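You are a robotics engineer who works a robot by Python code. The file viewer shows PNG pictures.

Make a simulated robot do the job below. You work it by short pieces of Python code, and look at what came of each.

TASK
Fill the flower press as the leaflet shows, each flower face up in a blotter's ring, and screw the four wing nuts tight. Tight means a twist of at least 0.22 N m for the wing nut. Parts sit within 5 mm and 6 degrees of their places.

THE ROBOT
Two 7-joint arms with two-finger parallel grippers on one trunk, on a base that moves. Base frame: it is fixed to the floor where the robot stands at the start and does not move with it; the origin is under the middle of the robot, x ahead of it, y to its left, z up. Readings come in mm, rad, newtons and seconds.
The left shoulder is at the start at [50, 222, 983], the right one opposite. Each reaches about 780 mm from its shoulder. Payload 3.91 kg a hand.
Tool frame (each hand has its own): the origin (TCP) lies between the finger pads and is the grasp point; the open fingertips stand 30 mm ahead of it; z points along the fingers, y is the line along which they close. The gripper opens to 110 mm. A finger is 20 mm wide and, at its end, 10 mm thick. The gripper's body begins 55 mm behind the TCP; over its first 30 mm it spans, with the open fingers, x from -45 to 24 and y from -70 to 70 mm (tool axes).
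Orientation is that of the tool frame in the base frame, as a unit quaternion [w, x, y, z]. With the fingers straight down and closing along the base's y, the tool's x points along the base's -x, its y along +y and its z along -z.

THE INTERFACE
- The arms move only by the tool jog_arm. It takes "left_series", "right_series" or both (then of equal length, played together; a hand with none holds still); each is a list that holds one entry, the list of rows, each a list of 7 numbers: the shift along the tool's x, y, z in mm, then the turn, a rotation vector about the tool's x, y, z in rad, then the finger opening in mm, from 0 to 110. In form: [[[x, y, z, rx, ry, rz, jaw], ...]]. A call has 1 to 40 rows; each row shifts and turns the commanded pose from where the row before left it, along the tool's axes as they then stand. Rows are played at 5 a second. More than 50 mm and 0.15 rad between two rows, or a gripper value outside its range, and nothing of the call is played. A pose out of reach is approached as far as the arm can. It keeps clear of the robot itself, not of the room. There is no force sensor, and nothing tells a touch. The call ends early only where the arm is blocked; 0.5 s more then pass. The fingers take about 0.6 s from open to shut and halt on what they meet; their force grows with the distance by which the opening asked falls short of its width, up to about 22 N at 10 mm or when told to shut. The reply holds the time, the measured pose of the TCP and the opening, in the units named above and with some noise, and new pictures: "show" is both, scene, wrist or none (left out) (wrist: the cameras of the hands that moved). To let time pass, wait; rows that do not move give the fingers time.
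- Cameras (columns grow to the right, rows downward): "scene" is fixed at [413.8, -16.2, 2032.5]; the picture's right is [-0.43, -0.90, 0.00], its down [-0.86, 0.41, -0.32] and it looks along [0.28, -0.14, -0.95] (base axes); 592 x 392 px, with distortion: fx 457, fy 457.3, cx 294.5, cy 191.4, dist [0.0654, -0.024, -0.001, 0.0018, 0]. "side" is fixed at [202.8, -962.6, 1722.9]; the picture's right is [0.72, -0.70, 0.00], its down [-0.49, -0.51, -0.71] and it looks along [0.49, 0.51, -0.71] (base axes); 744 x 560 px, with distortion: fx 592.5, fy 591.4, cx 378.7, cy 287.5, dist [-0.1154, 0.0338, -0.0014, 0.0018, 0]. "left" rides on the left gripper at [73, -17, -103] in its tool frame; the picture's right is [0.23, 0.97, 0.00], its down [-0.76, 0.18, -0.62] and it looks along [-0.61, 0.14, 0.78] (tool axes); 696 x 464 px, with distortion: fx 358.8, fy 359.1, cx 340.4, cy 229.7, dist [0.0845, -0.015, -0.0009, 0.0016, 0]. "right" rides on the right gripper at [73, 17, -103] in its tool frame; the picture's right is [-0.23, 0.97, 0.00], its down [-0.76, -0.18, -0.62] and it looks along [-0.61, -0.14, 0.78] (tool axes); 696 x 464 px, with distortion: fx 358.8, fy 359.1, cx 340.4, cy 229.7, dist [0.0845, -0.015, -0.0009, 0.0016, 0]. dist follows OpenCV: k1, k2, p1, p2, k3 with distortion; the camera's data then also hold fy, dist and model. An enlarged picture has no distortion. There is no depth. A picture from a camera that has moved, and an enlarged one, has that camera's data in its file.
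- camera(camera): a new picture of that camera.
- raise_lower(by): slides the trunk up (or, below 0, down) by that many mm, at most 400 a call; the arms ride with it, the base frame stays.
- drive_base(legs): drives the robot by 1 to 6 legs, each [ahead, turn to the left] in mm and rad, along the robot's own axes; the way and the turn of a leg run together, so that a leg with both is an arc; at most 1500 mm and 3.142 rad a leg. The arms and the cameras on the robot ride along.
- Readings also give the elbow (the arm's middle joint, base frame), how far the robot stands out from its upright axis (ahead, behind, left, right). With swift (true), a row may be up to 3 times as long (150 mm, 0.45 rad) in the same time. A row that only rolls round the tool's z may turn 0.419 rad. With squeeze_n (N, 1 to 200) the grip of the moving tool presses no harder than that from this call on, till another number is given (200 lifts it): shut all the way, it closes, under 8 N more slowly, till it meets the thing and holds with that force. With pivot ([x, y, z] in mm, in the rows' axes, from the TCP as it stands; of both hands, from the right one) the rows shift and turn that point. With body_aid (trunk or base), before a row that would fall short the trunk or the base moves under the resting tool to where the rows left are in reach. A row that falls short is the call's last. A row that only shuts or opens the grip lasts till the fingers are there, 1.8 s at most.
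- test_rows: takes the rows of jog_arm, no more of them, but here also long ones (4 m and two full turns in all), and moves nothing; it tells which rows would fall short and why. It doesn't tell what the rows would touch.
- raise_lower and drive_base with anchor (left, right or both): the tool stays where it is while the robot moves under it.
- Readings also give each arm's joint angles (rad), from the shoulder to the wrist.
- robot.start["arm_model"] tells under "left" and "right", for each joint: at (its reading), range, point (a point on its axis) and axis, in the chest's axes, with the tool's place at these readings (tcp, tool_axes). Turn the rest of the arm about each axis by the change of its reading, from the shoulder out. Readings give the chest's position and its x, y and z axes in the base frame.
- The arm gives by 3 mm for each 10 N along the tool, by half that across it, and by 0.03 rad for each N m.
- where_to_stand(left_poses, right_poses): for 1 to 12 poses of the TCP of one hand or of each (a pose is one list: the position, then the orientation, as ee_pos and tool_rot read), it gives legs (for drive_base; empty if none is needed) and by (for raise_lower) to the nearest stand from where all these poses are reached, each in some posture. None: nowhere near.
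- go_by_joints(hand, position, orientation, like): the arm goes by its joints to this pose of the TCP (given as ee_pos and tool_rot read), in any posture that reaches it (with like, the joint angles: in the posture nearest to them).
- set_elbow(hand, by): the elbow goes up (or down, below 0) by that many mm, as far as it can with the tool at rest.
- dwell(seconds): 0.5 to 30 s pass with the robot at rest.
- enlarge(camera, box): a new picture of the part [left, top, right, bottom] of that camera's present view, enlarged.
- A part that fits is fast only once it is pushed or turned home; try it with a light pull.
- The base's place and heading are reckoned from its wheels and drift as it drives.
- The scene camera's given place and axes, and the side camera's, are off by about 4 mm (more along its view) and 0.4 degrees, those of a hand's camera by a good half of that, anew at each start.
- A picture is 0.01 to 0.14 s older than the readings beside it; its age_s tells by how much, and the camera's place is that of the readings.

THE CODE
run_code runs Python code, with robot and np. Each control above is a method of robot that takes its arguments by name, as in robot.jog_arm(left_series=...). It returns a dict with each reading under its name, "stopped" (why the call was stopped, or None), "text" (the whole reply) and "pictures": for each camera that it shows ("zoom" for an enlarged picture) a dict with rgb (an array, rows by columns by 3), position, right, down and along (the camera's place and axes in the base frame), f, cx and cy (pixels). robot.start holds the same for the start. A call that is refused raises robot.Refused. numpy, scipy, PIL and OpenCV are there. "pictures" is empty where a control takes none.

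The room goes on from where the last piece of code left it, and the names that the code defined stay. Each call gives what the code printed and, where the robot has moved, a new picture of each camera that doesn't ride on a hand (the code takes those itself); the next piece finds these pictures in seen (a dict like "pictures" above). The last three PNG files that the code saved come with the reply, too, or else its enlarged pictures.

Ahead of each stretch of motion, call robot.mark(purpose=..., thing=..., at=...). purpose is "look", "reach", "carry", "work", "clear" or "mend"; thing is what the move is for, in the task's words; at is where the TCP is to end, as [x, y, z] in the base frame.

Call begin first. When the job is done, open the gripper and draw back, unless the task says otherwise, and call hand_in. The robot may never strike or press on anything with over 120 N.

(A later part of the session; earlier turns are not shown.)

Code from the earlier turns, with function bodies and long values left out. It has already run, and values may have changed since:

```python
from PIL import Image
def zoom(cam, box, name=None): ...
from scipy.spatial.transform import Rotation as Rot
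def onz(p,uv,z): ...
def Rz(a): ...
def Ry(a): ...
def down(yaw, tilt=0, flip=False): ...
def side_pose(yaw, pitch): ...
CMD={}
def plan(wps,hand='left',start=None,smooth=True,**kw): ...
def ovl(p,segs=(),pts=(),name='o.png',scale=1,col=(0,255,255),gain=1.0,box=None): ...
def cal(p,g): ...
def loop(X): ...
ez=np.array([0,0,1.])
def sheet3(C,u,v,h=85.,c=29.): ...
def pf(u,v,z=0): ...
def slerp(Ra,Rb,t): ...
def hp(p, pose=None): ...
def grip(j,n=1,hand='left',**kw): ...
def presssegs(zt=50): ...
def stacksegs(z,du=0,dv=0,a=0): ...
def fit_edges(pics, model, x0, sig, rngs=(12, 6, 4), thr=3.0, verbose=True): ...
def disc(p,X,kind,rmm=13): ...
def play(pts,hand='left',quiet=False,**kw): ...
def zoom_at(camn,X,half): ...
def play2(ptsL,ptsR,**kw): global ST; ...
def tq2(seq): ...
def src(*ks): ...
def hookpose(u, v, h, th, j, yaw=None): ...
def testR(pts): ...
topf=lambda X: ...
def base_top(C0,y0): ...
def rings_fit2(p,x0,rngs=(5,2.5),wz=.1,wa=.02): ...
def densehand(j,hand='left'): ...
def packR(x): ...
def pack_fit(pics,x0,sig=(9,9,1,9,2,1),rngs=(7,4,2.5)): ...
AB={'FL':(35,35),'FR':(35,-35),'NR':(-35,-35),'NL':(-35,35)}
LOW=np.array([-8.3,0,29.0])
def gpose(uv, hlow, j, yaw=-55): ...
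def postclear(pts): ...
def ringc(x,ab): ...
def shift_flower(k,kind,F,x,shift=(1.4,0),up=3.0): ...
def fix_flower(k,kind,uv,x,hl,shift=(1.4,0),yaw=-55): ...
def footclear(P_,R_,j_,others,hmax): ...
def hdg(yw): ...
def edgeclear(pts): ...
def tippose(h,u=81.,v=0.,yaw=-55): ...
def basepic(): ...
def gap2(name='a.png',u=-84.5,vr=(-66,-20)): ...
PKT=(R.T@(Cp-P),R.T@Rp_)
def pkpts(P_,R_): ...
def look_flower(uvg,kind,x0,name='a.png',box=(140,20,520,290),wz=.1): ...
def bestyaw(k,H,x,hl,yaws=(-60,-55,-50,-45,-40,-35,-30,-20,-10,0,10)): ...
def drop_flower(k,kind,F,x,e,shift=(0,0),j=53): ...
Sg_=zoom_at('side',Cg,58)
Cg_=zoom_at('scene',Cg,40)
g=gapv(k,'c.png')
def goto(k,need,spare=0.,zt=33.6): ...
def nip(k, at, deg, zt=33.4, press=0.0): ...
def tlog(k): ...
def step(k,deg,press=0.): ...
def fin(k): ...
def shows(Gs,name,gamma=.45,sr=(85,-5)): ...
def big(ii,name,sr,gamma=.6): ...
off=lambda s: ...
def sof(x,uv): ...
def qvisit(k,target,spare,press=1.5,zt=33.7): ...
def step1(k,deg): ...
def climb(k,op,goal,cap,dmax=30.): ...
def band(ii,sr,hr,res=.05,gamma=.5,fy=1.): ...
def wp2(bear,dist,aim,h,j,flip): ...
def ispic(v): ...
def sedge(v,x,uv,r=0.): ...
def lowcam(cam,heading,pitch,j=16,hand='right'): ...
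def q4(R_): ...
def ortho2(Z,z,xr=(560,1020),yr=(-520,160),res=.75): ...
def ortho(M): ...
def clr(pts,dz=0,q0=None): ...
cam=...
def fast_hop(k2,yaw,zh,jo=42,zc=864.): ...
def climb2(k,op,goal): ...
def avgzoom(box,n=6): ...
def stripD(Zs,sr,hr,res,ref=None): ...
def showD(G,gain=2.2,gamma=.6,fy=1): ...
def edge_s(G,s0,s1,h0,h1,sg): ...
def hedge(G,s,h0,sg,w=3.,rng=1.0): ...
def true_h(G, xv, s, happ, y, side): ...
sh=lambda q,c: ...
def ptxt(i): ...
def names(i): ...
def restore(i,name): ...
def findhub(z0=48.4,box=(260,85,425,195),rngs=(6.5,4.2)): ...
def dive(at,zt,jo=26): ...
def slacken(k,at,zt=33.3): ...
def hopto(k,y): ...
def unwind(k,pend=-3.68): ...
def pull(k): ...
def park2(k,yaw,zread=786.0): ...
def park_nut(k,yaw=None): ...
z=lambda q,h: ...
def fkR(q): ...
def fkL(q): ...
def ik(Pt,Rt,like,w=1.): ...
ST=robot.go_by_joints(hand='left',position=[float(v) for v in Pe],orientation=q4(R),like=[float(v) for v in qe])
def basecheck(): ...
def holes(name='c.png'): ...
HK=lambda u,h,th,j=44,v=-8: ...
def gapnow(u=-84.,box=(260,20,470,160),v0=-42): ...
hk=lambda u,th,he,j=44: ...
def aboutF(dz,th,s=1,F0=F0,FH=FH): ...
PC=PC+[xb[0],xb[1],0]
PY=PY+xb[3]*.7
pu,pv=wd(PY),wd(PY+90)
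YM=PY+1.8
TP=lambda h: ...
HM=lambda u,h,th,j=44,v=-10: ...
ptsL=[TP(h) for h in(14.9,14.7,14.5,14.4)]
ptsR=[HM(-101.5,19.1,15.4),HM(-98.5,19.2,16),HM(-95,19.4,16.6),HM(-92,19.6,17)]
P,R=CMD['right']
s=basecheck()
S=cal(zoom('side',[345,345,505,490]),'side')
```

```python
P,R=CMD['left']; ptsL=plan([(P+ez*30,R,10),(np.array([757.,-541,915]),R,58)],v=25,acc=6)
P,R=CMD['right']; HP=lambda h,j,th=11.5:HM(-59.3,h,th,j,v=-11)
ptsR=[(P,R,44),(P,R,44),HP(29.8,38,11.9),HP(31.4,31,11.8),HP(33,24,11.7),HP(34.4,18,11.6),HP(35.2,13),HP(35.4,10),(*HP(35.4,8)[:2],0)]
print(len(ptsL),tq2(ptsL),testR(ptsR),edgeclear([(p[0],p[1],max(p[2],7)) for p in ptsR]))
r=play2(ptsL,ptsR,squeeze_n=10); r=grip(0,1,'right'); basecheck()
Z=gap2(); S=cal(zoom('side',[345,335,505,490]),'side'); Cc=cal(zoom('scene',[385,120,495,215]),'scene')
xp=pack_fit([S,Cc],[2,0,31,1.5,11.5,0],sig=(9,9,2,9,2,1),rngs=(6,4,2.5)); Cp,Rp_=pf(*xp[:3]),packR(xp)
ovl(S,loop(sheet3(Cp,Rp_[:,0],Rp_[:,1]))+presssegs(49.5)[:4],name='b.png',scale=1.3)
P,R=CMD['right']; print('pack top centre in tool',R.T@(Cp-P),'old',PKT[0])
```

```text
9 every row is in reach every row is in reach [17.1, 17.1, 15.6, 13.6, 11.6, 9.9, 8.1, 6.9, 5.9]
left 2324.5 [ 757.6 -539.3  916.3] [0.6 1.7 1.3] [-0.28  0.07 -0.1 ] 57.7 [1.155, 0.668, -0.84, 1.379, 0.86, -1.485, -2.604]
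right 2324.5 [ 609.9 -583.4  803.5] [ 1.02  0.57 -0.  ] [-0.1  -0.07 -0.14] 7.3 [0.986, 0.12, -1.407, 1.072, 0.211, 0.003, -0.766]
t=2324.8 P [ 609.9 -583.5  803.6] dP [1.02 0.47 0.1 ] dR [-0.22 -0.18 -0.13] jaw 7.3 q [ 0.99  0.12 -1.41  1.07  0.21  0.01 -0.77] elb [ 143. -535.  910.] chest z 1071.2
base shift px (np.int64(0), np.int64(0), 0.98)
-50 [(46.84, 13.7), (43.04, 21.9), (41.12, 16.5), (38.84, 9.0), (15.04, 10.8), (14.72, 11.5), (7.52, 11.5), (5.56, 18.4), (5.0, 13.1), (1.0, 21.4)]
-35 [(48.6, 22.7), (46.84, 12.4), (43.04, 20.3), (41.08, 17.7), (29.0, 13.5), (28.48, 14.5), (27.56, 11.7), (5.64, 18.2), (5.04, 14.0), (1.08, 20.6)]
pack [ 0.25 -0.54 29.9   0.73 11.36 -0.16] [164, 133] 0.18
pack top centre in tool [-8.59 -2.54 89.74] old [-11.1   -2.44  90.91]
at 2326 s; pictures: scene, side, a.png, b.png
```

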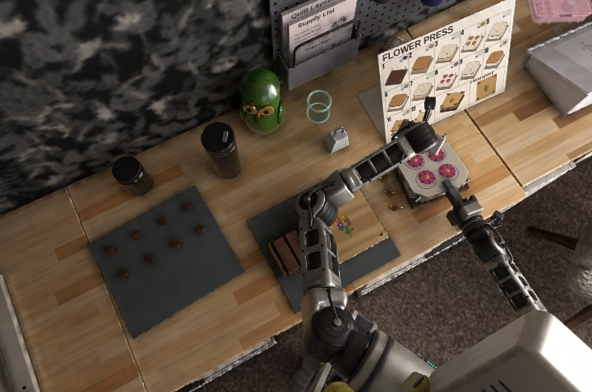

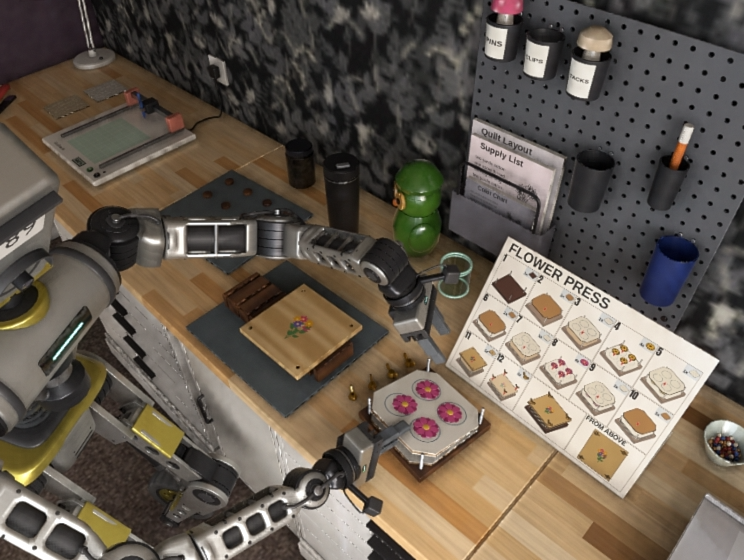

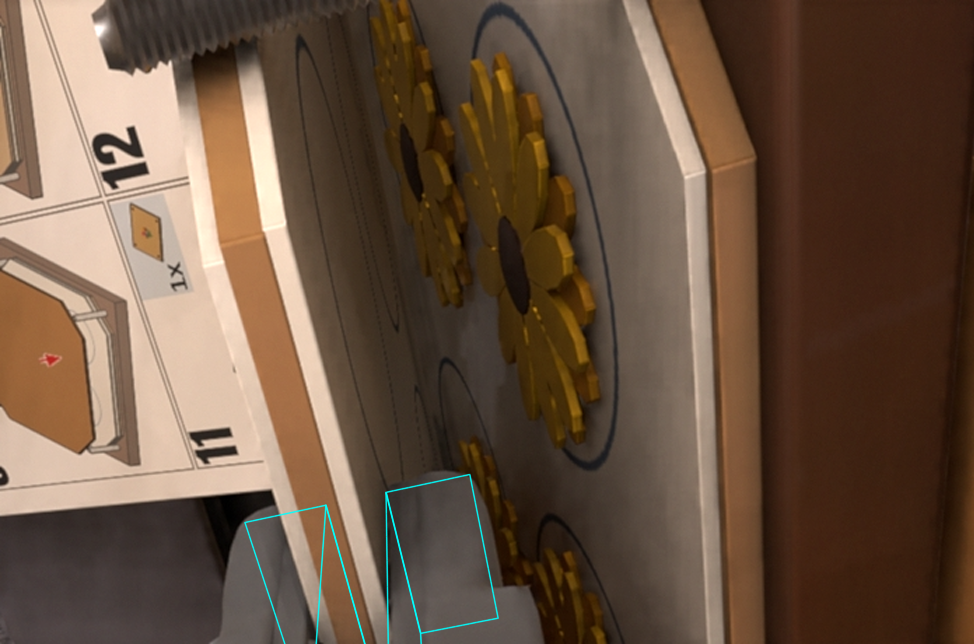

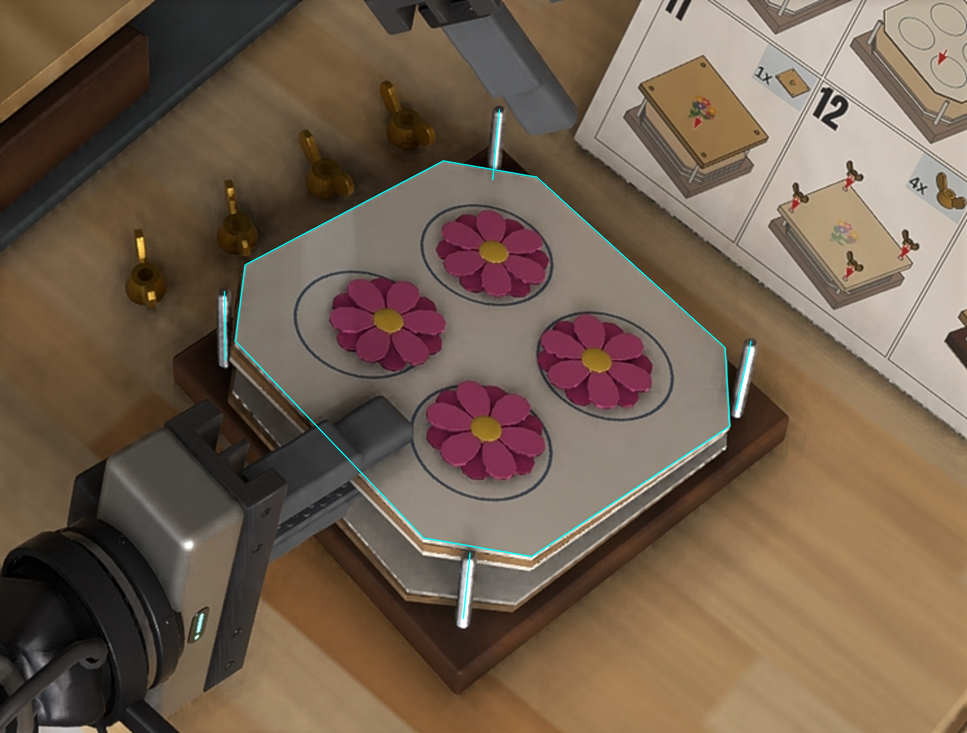

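```python
P,R=CMD['right']; PKT=(R.T@(Cp-P),R.T@Rp_); GP0=(P.copy(),R.copy()); FHm=np.array([0,0,160.]); F0m=P+R@FHm
def aboutM(dz,th,du=0): R_=side_pose(YM,th); return F0m+ez*dz+pu*du-R_@FHm,R_,0
pts=plan([aboutM(13,10.5,0.4),aboutM(33,6,0.4),aboutM(58,1,0.4)],hand='right',v=5,acc=2.5,w=0.025)
Rh=side_pose(-28,0.5); Ph=np.array([524.,-748,828])
P1,R1,_=pts[-1]
pts2=plan([(P1+ez*8+[-12,-30,0],slerp(R1,Rh,.15),0),(Ph,Rh,0)],hand='right',start=pts[-1],v=20,acc=4,w=0.06)
print(len(pts),len(pts2),testR(pts+pts2),P1,edgeclear([(p[0],p[1],7) for p in pts+pts2]))
print('centre',[topf(p[0]+p[1]@PKT[0]).round(1).tolist() for p in pts[::3]])
lo=[round(float(pkpts(*p[:2])[:,2].min()-PC[2]-49.5),1) for p in pts[-3:]+pts2]; print('under side over post tops',lo)
HL_=CMD['left'][0]+densehand(58)@CMD['left'][1].T; dl=[round(float(np.linalg.norm((pkpts(*p[:2])+ez*12)[:,None]-HL_[None],axis=2).min())) for p in pts[-3:]+pts2]; print('to left hand',dl)
assert min(dl)>20
robot.mark(purpose='mend',thing='blotter',at=[float(v) for v in Ph])
r=play(pts,'right'); s=basecheck(); zoom('side',[345,335,505,490],'a.png')
```

```text
10 14 every row is in reach [ 606.09 -583.8   832.39] [8.1, 12.2, 15.6, 16.6, 16.9, 17.6, 19.0, 20.6, 22.3, 23.4, 24.5, 26.8, 29.9, 31.3, 31.2, 30.9, 30.3, 29.3, 27.6, 25.4, 23.1, 21.6, 21.1, 21.0]
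centre [[0.3, -0.5, 32.6], [0.1, -0.6, 48.4], [-0.8, -0.6, 62.0], [-1.2, -0.6, 75.2]]
under side over post tops [5.5, 12.5, 16.3, 17.5, 19.9, 23.1, 24.6, 24.8, 24.7, 24.3, 23.5, 22.1, 20.0, 17.8, 15.8, 14.3, 13.5]
to left hand [56, 51, 47, 46, 44, 41, 39, 39, 44, 60, 78, 99, 120, 138, 151, 160, 165]
t=2330.7 P [ 605.5 -584.5  833.6] dP [-0.59 -0.7   1.21] dR [ 0.02 -0.03  0.1 ] jaw 7.3 q [ 0.85  0.11 -1.19  1.1   0.12  0.12 -0.87] elb [ 135. -518.  882.] chest z 1071.2
base shift px (np.int64(0), np.int64(0), 0.98)
at 2331 s; pictures: scene, side, a.png
```

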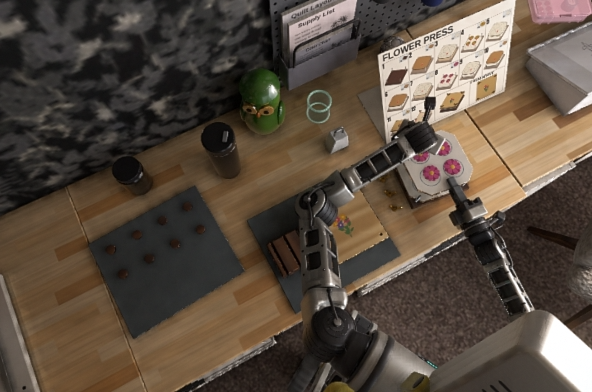

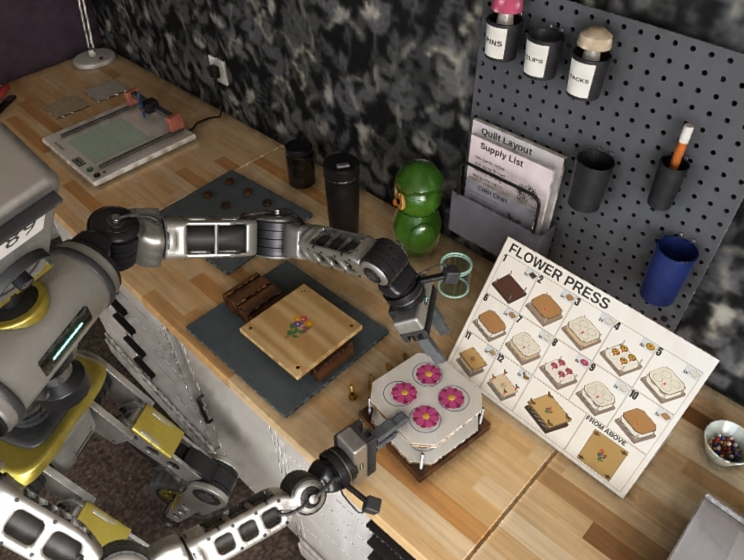

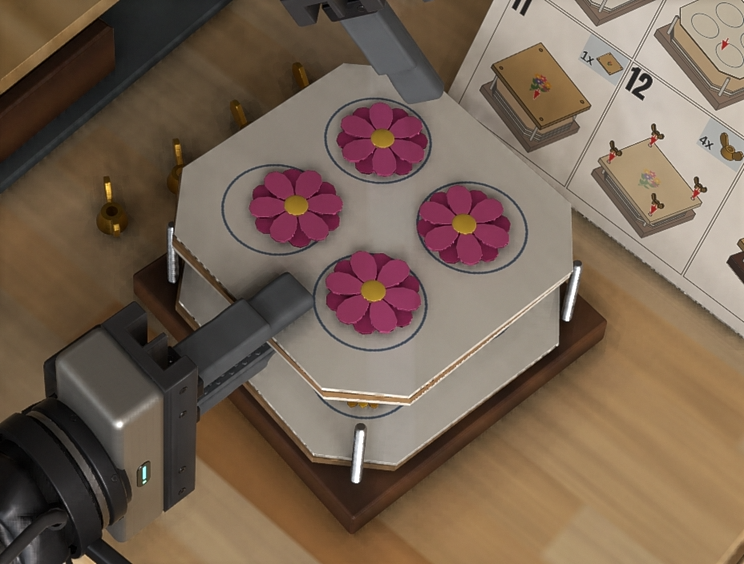

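```python
r=play(pts2,'right')
S=cal(zoom('side',[345,350,505,495]),'side')
xb=fit_edges([S],base_top(PC,PY),[0,0,0,0],(3,3,.01,1.5),rngs=(6,4,3)); print(xb)
x1=rings_fit2(S,[1.5,1,-.5,6],rngs=(6,4,2.5),wz=30)
ovl(S,stacksegs(6,*x1[:3])+presssegs(49.5),name='a.png',scale=1.4)
pl=hp(cam('left')); ovl(pl,presssegs(49.5),name='b.png',scale=1.4)
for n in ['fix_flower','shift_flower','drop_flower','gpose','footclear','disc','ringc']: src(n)
```

```text
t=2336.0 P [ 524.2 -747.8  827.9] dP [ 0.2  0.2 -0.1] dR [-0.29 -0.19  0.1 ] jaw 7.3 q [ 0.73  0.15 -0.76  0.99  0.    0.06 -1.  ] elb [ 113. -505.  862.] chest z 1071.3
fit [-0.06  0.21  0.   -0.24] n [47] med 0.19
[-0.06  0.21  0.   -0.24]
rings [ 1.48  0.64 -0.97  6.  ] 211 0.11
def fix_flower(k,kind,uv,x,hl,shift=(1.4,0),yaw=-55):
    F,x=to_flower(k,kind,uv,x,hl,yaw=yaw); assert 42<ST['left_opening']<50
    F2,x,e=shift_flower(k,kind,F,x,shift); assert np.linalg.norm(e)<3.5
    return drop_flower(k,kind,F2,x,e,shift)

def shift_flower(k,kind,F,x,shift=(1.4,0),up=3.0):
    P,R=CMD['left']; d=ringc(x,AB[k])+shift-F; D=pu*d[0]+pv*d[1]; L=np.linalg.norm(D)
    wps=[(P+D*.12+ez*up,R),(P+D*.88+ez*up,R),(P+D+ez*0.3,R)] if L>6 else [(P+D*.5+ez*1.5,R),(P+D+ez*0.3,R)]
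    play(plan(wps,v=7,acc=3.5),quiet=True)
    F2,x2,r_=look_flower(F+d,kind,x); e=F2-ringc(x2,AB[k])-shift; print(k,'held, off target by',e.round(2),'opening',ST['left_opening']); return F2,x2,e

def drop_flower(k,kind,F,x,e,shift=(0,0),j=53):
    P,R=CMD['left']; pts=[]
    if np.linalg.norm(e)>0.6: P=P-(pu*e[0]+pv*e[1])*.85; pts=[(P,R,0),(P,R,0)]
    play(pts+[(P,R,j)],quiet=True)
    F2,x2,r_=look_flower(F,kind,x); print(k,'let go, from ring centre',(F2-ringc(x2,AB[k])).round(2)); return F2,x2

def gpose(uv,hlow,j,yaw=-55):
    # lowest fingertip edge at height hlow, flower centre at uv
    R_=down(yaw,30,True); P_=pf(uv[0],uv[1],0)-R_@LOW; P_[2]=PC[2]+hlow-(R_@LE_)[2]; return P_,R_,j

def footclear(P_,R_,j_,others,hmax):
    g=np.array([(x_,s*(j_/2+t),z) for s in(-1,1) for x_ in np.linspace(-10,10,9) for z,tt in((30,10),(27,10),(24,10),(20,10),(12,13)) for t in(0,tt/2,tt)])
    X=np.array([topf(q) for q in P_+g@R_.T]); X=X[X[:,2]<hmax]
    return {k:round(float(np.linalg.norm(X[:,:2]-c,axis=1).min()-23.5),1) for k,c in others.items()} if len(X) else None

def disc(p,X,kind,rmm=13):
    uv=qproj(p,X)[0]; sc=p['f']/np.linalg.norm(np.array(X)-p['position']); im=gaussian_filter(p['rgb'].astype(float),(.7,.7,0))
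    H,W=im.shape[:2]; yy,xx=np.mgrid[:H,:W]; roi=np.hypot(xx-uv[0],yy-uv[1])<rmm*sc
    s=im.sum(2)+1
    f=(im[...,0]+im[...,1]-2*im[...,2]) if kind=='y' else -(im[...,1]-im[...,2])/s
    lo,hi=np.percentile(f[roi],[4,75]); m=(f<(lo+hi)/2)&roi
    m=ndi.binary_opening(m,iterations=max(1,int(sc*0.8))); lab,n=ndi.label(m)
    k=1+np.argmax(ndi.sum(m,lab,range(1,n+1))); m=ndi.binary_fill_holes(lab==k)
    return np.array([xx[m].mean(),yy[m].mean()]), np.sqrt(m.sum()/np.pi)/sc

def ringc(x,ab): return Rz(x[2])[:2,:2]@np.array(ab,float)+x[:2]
at 2338 s; pictures: scene, side, a.png, b.png
```

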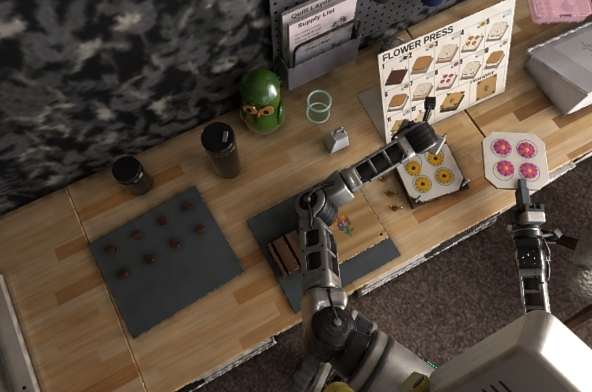

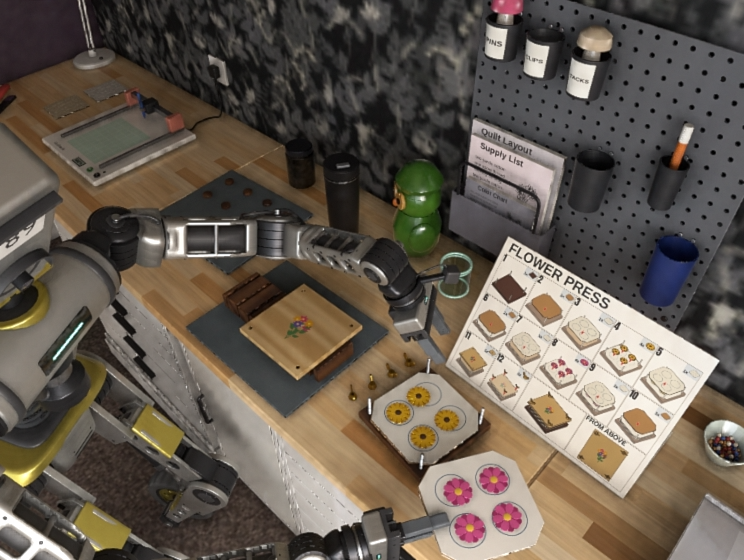

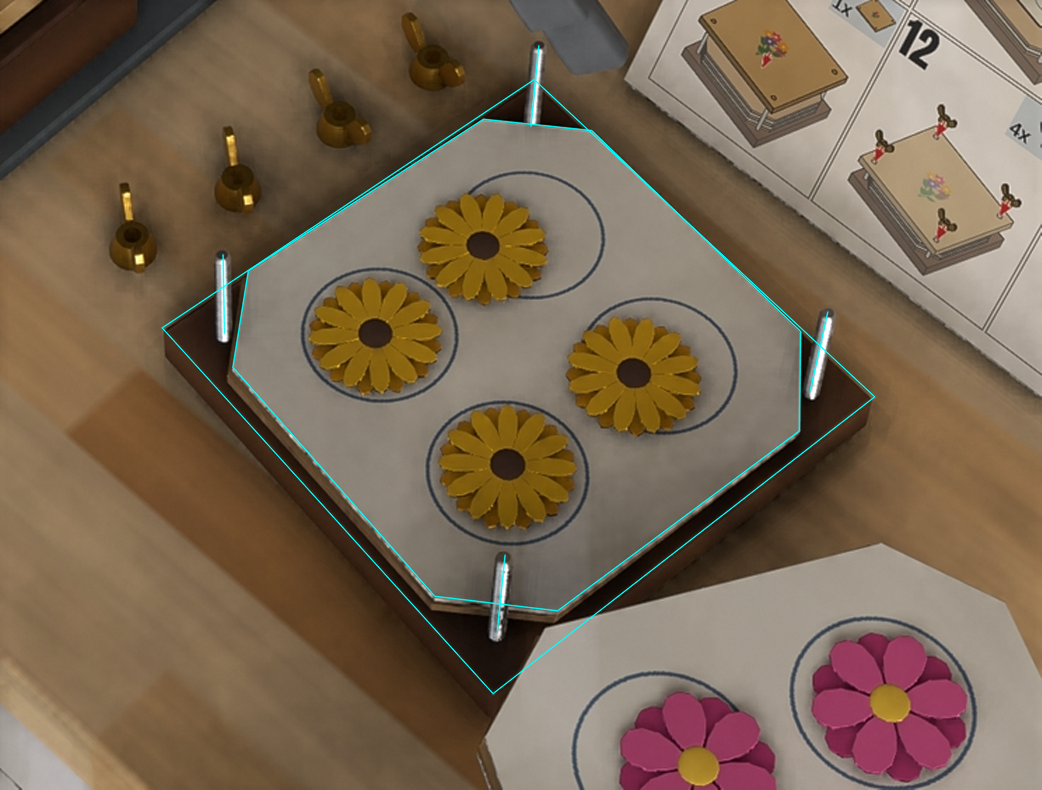

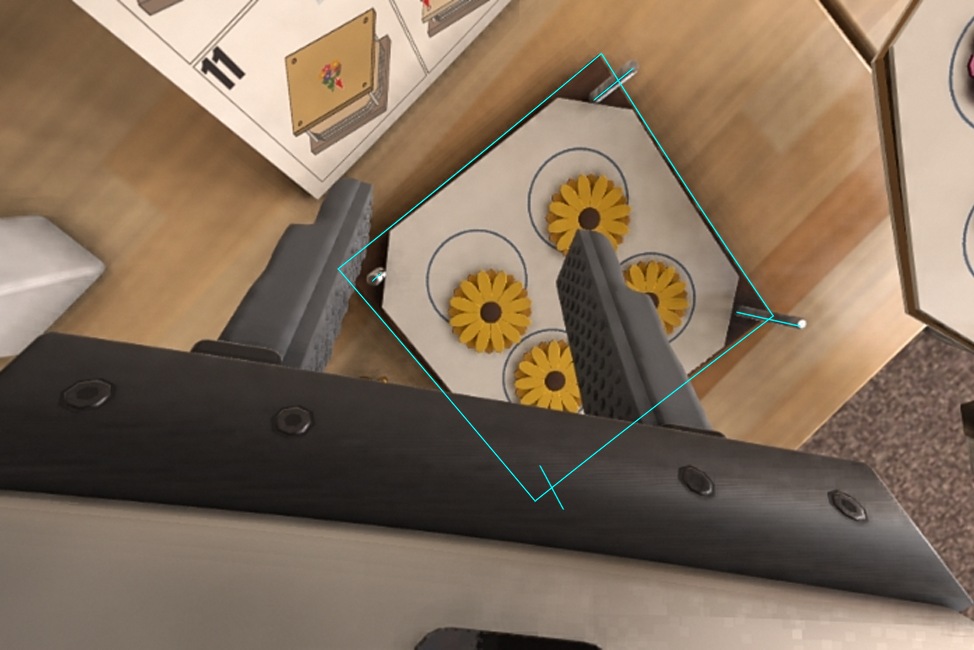

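```python
YF={}
for k,uv in dict(FL=(483,245),FR=(633,372),NR=(507,464),NL=(376,332)).items():
    X=onz(S,(np.array(uv)+.5)/1.4-.5,PC[2]+6+3.7); uv2,r_=disc(S,X,'y'); YF[k]=topf(onz(S,uv2,X[2]))[:2]; print(k,'off nominal',YF[k]-AB[k],'from ring',YF[k]-ringc(x1,AB[k]))
Lz=hp(zoom('left',[240,50,580,300])); xl=rings_fit2(Lz,x1,wz=1,wa=.3)
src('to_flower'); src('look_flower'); print(LOW)
o=bestyaw('FR',YF,x1,7.6,yaws=(-70,-60,-55,-50,-45,-40,-35,-30,-20))
H2=dict(YF); H2['FR']=np.array(AB['FR'])+[1.5,0]
o=bestyaw('FL',H2,x1,7.6,yaws=(-70,-60,-55,-50,-45,-40,-35,-30,-20,-10,0))
```

```text
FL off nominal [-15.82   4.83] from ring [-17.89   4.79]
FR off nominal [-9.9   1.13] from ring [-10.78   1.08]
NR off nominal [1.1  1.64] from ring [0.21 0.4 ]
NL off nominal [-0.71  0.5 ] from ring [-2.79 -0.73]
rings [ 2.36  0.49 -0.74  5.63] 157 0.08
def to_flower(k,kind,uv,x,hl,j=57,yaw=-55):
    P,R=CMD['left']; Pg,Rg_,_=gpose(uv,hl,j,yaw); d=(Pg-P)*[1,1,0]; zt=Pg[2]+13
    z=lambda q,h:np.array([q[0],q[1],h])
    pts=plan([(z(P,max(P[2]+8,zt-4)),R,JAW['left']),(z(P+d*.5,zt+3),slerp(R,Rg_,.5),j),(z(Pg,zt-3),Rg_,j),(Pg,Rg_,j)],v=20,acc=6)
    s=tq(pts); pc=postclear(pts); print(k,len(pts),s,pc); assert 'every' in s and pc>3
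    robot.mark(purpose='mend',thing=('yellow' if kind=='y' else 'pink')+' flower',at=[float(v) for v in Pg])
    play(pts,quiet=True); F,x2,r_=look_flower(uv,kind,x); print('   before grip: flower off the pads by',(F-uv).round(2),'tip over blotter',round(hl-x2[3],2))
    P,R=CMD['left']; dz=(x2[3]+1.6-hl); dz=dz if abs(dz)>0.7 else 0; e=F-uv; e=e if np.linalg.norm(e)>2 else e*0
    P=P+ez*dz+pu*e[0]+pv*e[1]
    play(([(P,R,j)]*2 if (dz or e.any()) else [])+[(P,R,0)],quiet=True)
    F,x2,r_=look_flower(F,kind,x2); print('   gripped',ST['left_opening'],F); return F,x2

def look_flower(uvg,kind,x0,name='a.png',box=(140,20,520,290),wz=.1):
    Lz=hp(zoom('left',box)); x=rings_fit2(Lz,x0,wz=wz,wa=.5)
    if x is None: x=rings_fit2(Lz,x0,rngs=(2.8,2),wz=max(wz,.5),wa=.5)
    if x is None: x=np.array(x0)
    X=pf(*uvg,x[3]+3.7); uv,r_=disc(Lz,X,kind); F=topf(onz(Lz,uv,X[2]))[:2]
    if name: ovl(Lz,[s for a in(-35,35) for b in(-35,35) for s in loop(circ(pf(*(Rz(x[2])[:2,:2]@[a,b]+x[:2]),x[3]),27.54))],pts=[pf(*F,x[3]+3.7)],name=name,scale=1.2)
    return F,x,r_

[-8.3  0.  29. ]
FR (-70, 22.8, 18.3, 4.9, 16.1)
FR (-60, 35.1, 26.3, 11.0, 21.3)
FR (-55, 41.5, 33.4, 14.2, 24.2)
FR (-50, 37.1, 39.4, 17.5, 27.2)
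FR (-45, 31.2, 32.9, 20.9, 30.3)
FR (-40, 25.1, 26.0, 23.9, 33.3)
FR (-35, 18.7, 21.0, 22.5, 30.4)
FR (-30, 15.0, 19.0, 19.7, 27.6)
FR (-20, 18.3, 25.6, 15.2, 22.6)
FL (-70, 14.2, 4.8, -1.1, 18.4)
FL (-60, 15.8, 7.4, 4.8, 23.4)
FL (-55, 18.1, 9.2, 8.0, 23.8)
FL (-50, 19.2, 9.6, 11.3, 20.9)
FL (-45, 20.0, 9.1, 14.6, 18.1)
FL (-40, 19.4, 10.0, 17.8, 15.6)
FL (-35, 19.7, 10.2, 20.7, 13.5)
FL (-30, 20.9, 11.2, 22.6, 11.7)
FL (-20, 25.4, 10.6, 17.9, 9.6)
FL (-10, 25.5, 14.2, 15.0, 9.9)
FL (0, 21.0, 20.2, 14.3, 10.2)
at 2340 s; pictures: 3364_zoom.png
```

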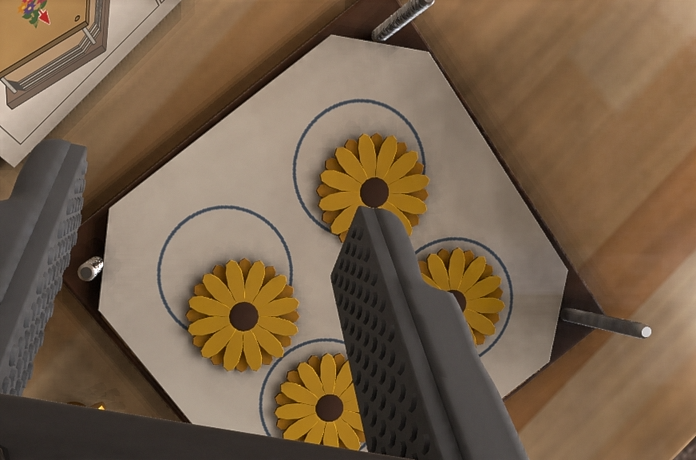

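```python
off=np.array([1.4,0.3]); xL=np.array([*(x1[:2]+off),-0.7,5.8]); yw=-40
P,R=CMD['left']; uv=YF['FL']+off+1.0*hdg(yw); Pg,Rg_,_=gpose(uv,8.4,57,yw)
ptsL=plan([(P+(Pg-P)*[.6,.6,.35],slerp(R,Rg_,.7),57),(Pg+ez*24,Rg_,57),(Pg,Rg_,57)],v=22,acc=5.5)
oth={q:YF[q]+off for q in YF}
print(len(ptsL),tq2(ptsL),postclear(ptsL),footclear(Pg,Rg_,57,oth,12)); assert postclear(ptsL)>6 and 'every' in tq2(ptsL)
robot.mark(purpose='mend',thing='yellow flower',at=[float(v) for v in Pg])
play(ptsL,squeeze_n=4); F,x2,r_=look_flower(uv,'y',xL); print('flower off the pads',F-uv,'tip over blotter',8.4-x2[3],'from ring',F-ringc(x2,AB['FL']))
S=cal(zoom('side',[345,350,505,495]),'side'); Image.fromarray(S['rgb']).save('b.png')
```

```text
9 every row is in reach 17.7 {'FL': 5.0, 'FR': 22.8, 'NR': 28.4, 'NL': 17.8}
t=2344.7 P [ 717.9 -537.2  797.7] dP [0.9  1.33 0.12] dR [ 0.06 -0.14 -0.17] jaw 57.7 q [ 0.95  0.59 -0.94  1.42  0.6  -1.41 -2.18] elb [ 652. -190.  934.] chest z 1071.2
rings [ 1.72  0.45 -0.65  7.43] 97 0.03
flower off the pads [-1.93  0.38] tip over blotter 0.973509508359502 from ring [-17.64   4.89]
at 2346 s; pictures: scene, side, a.png, b.png
```

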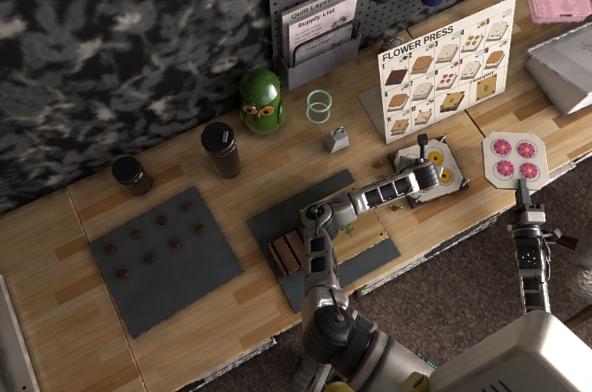

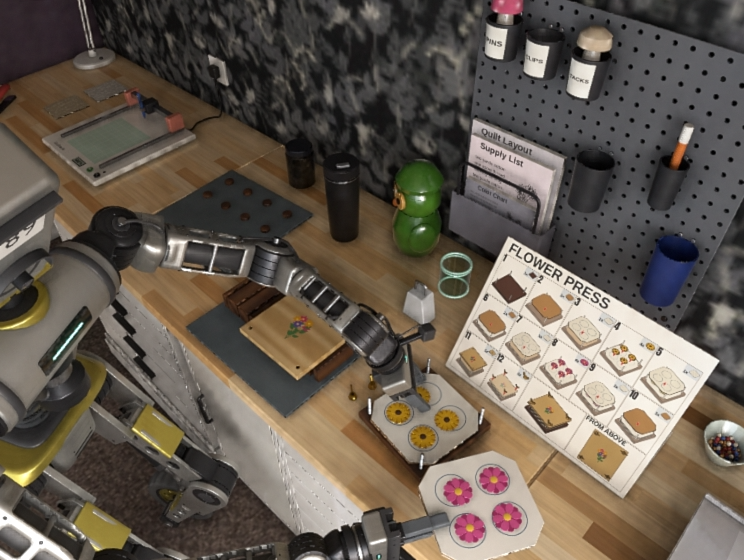

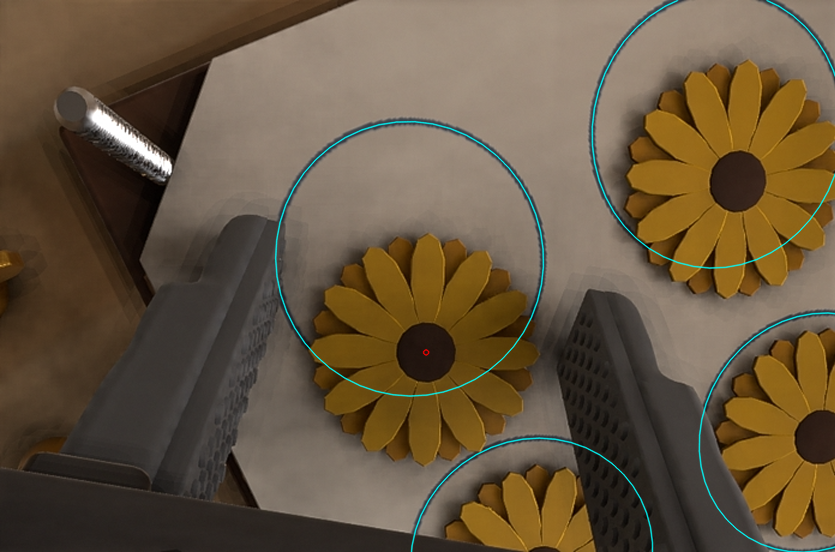

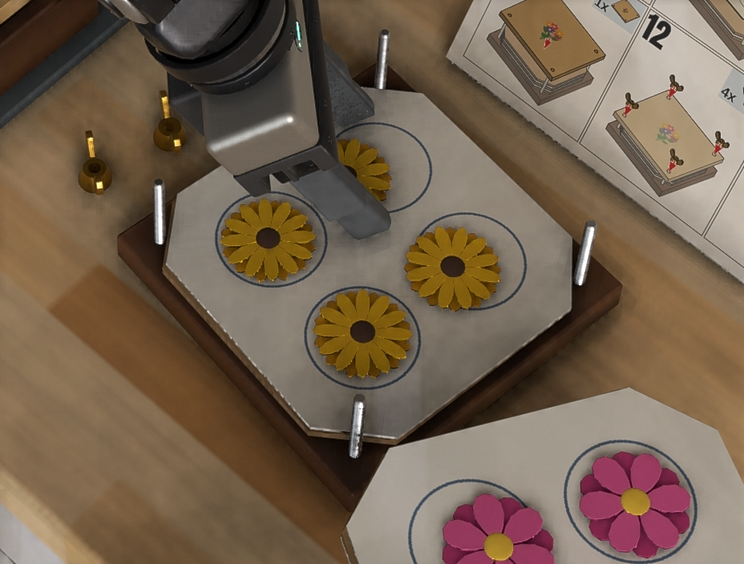

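```python
P,R=CMD['left']; e=(F+hdg(yw)*.6-uv)*.85; P=P+pu*e[0]+pv*e[1]+ez*.55
play([(P,R,57),(P,R,57),(P,R,0)],quiet=True)
F,x2,r_=look_flower(F,'y',x2); print('gripped',ST['left_opening'],F); assert 42<ST['left_opening']<50
SH=np.array([1.4,-.5])
F2,x2,e=shift_flower('FL','y',F,x2,SH); assert np.linalg.norm(e)<3.5
F2,x2=drop_flower('FL','y',F2,x2,e,SH)
```

```text
rings [ 1.47  0.54 -1.1   7.37] 112 0.06
gripped 44.9 [22.92 38.42]
rings [ 2.06  1.59 -1.25  6.68] 91 0.06
FL held, off target by [-0.78 -1.05] opening 44.9
rings [ 2.42  1.48 -1.17  7.11] 114 0.07
FL let go, from ring centre [ 1.04 -0.42]
at 2356 s; pictures: scene, side, a.png
```

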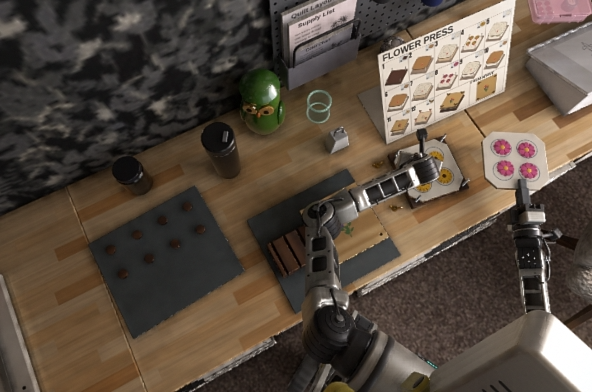

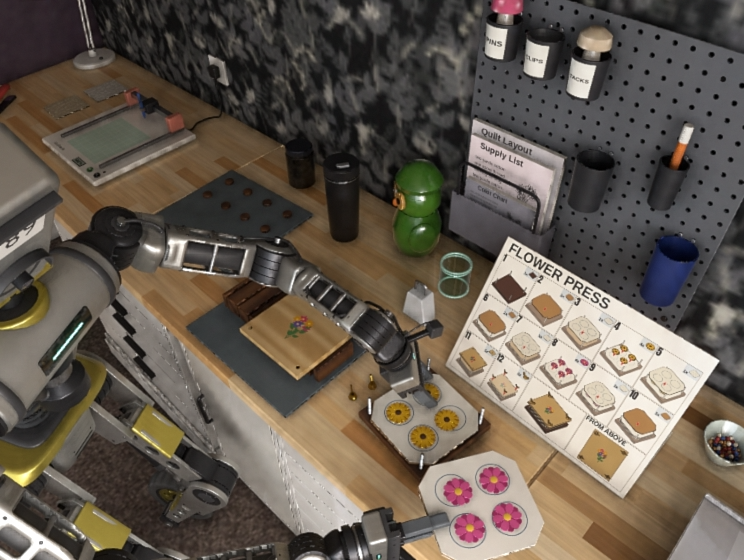

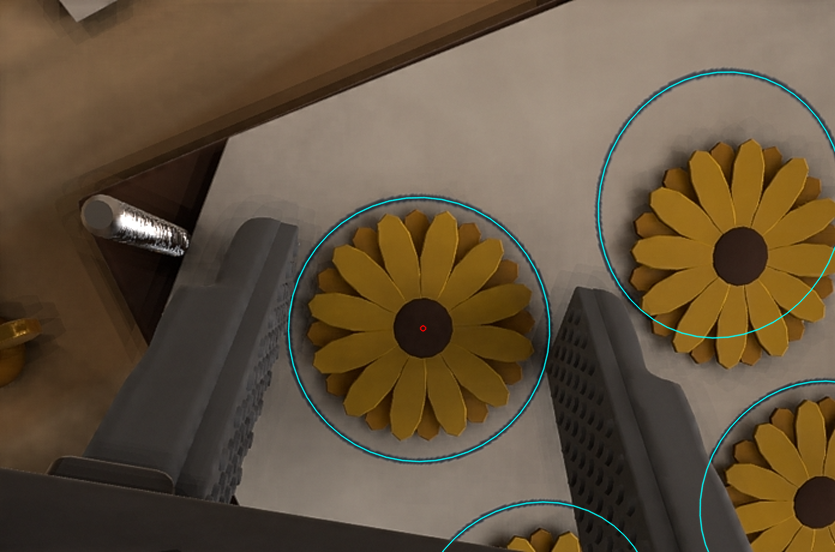

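```python
YH={k:ringc(x2,AB[k])+YF[k]-ringc(x1,AB[k]) for k in YF}; YH['FL']=F2
YH['FR'],_,_=look_flower(YH['FR'],'y',x2,name=None,box=(200,0,620,280)); print(YH)
F2,x2=fix_flower('FR','y',YH['FR']+hdg(-45),x2,x2[3]+1.6,shift=np.array([.8,0]),yaw=-45); YH['FR']=F2
```

```text
rings [ 2.47  1.58 -1.16  7.1 ] 138 0.07
{'FL': array([39.17, 35.35]), 'FR': array([ 26.38, -32.47]), 'NR': array([-33.07, -32.4 ]), 'NL': array([-34.65,  36.46])}
FR 7 every row is in reach 9.9
rings [ 2.3   0.67 -1.12  7.2 ] 58 0.07
   before grip: flower off the pads by [-1.03 -0.48] tip over blotter 1.5
rings [ 2.12  0.83 -1.05  7.51] 43 0.05
   gripped 46.6 [ 27.1  -32.07]
few ring points 5
rings [ 1.86  0.85 -1.03  5.88] 66 0.05
FR held, off target by [ 0.09 -0.13] opening 46.3
few ring points 9
rings [ 1.9   0.9  -1.1   6.32] 88 0.05
FR let go, from ring centre [ 0.98 -0.02]
at 2368 s; pictures: scene, side, a.png
```

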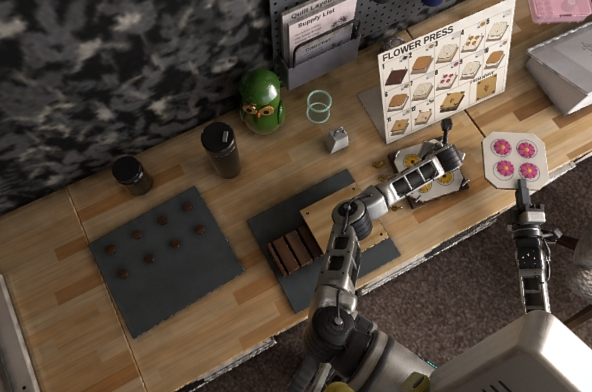

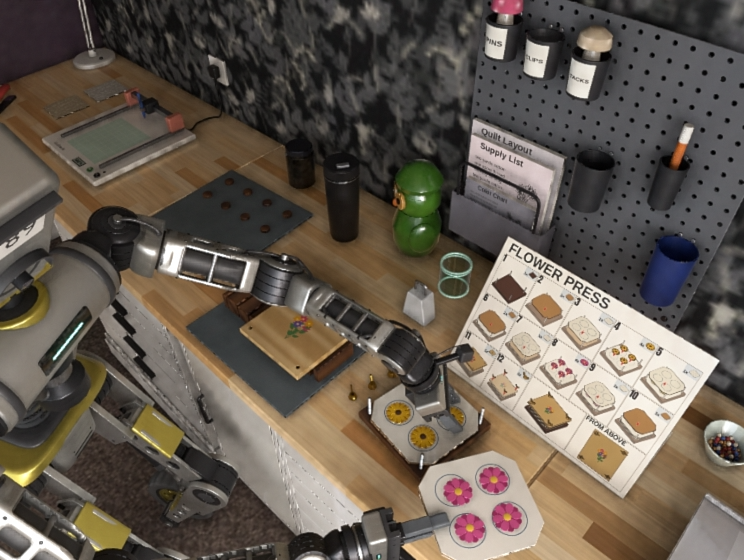

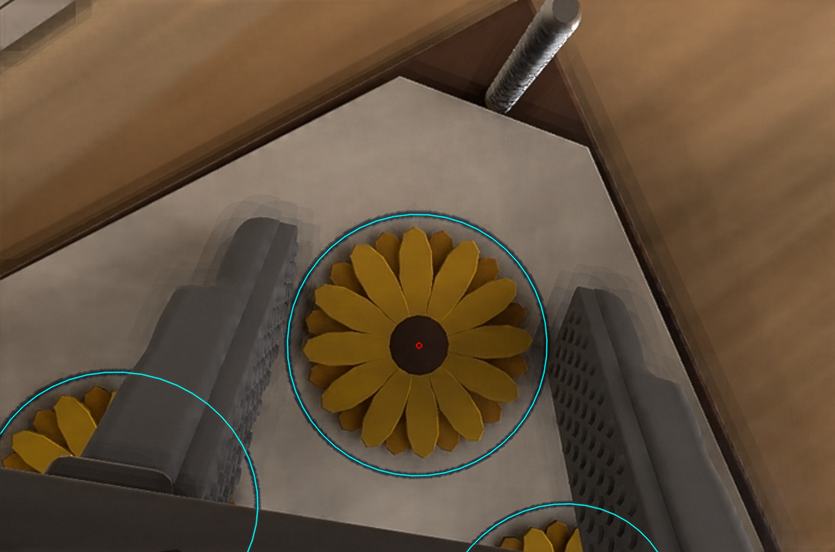

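```python
xa=np.array([2.4,1.5,-1.1,7.2]); YH={k:ringc(xa,AB[k])+{'FL':[1,-.4],'FR':[1,0]}.get(k,YF[k]-ringc(x1,AB[k])) for k in YF}
o=bestyaw('NL',YH,xa,8.8,yaws=(-55,-45,-40,-35,-30))
yw=max(o,key=lambda t:min(min(t[1:]),10)-abs(t[0]+40)*.1)[0]; print('yaw',yw)
assert min([t for t in o if t[0]==yw][0][1:])>4
F2,x2=fix_flower('NL','y',YH['NL']+hdg(yw),xa,8.9,shift=np.array([-.5,-.5]),yaw=yw); YH['NL']=F2
```

```text
NL (-55, 22.6, 22.4, 21.9, 20.6)
NL (-45, 22.2, 20.8, 17.4, 17.5)
NL (-40, 23.7, 21.8, 14.5, 15.0)
NL (-35, 23.1, 22.2, 11.9, 12.9)
NL (-30, 23.2, 22.4, 9.7, 11.1)
yaw -40
NL 9 every row is in reach 23.8
rings [ 1.55  0.35 -0.73  6.96] 144 0.06
   before grip: flower off the pads by [-1.59 -0.45] tip over blotter 1.94
rings [ 1.27  0.55 -0.74  6.91] 139 0.06
   gripped 45.2 [-34.6   37.22]
few ring points 11
rings [ 1.14  1.29 -0.76  6.99] 169 0.06
NL held, off target by [ 0.1  -0.76] opening 45.1
rings [ 1.3   1.06 -0.69  6.9 ] 163 0.07
NL let go, from ring centre [-0.52 -0.35]
at 2381 s; pictures: scene, side, a.png
```

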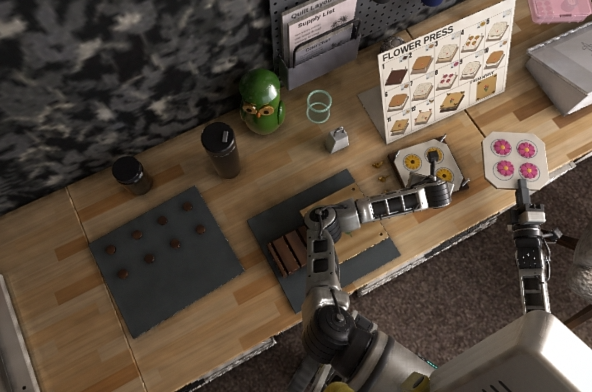

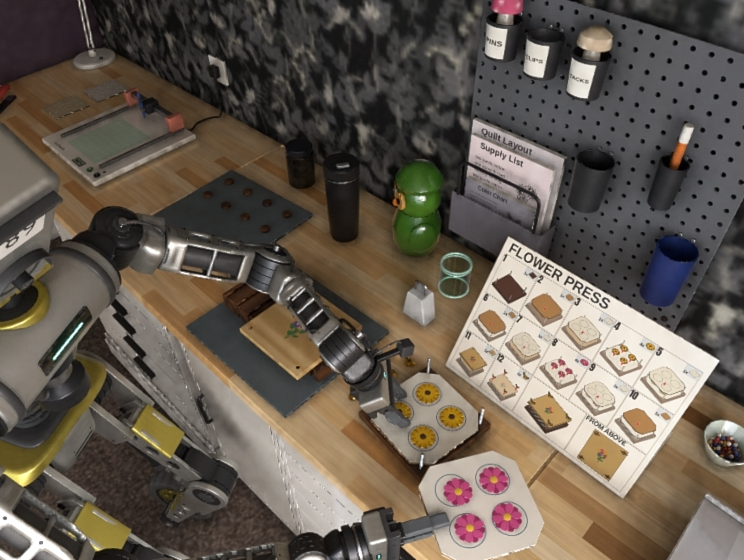

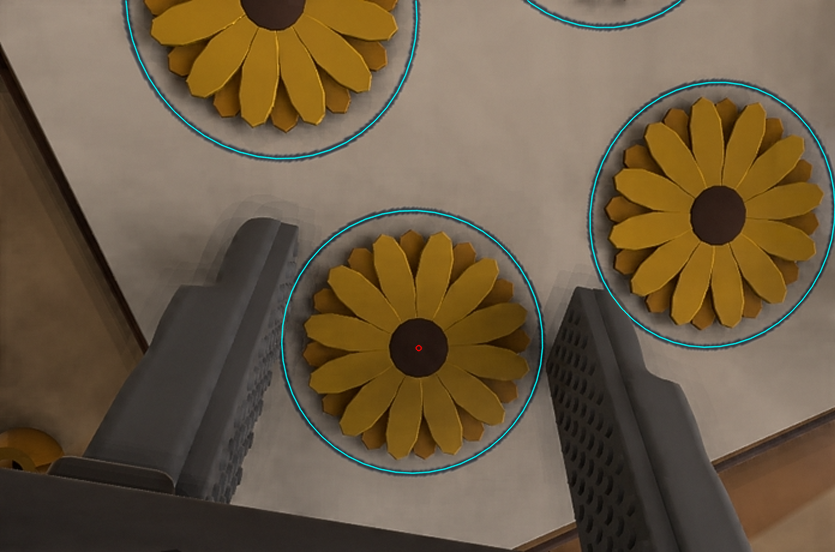

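```python
P,R=CMD['left']; Pw=np.array([735.,-535,925]); robot.mark(purpose='clear',thing='yellow flower',at=[float(v) for v in Pw])
Rw=down(-52,30,True)
pts=plan([(P+ez*22,R,55),(P+[22,0,75],slerp(R,Rw,.4),57),(Pw,Rw,57)],v=34,acc=8); print(tq2(pts),postclear(pts)); r=play(pts)
S=cal(zoom('side',[345,350,505,495]),'side'); x1=rings_fit2(S,x1,rngs=(2.8,2),wz=30,wa=.02); YF1={}
xb=fit_edges([S],base_top(PC,PY),[0,0,0,0],(3,3,.01,1.5),rngs=(6,4,3))
for k in AB:
    X=pf(*ringc(x1,AB[k]),6+3.7); uv,_=disc(S,X,'y'); YF1[k]=topf(onz(S,uv,X[2]))[:2]; print(k,'from ring',(YF1[k]-ringc(x1,AB[k])).round(2),'from nominal',(YF1[k]-AB[k]).round(2))
Image.fromarray(S['rgb']).resize((1042,790),Image.BICUBIC).save('a.png')
P,R=CMD['right']; Cg=P+R@PKT[0]
Sg_=zoom_at('side',Cg,58); Cg_=zoom_at('scene',Cg,40)
g=topf(Cg); xp=pack_fit([Sg_,Cg_],[*g,-28-PY-1,1,0],sig=(9,9,2,9,2,1),rngs=(9,5,2.5))
Cp,Rp_=pf(*xp[:3]),packR(xp); print('pack top centre in tool',R.T@(Cp-P),'was',PKT[0],'rot',np.degrees(Rot.from_matrix(Rp_@(Rz(-28)@Ry(.5)).T).as_rotvec()))
ovl(Sg_,loop(sheet3(Cp,Rp_[:,0],Rp_[:,1])),name='b.png',scale=1.1)
zoom('right',[250,20,420,240],'c.png'); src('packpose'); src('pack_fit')
```

```text
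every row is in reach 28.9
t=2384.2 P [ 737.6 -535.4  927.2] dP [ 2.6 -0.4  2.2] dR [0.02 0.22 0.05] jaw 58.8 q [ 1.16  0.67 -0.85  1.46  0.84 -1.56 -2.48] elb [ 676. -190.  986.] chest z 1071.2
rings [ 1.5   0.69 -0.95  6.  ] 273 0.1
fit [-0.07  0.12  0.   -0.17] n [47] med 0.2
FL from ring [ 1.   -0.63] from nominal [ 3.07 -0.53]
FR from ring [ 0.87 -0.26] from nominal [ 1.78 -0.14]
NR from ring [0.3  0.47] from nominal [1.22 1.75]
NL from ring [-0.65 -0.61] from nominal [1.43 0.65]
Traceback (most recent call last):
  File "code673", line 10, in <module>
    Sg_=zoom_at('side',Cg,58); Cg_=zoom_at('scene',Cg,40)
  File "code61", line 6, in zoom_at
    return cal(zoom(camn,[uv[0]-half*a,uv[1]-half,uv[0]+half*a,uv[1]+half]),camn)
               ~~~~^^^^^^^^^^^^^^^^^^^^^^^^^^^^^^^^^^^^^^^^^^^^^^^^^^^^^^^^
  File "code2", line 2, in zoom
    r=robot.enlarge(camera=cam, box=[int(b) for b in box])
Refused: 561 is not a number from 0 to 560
at 2386 s; pictures: scene, side, a.png
```

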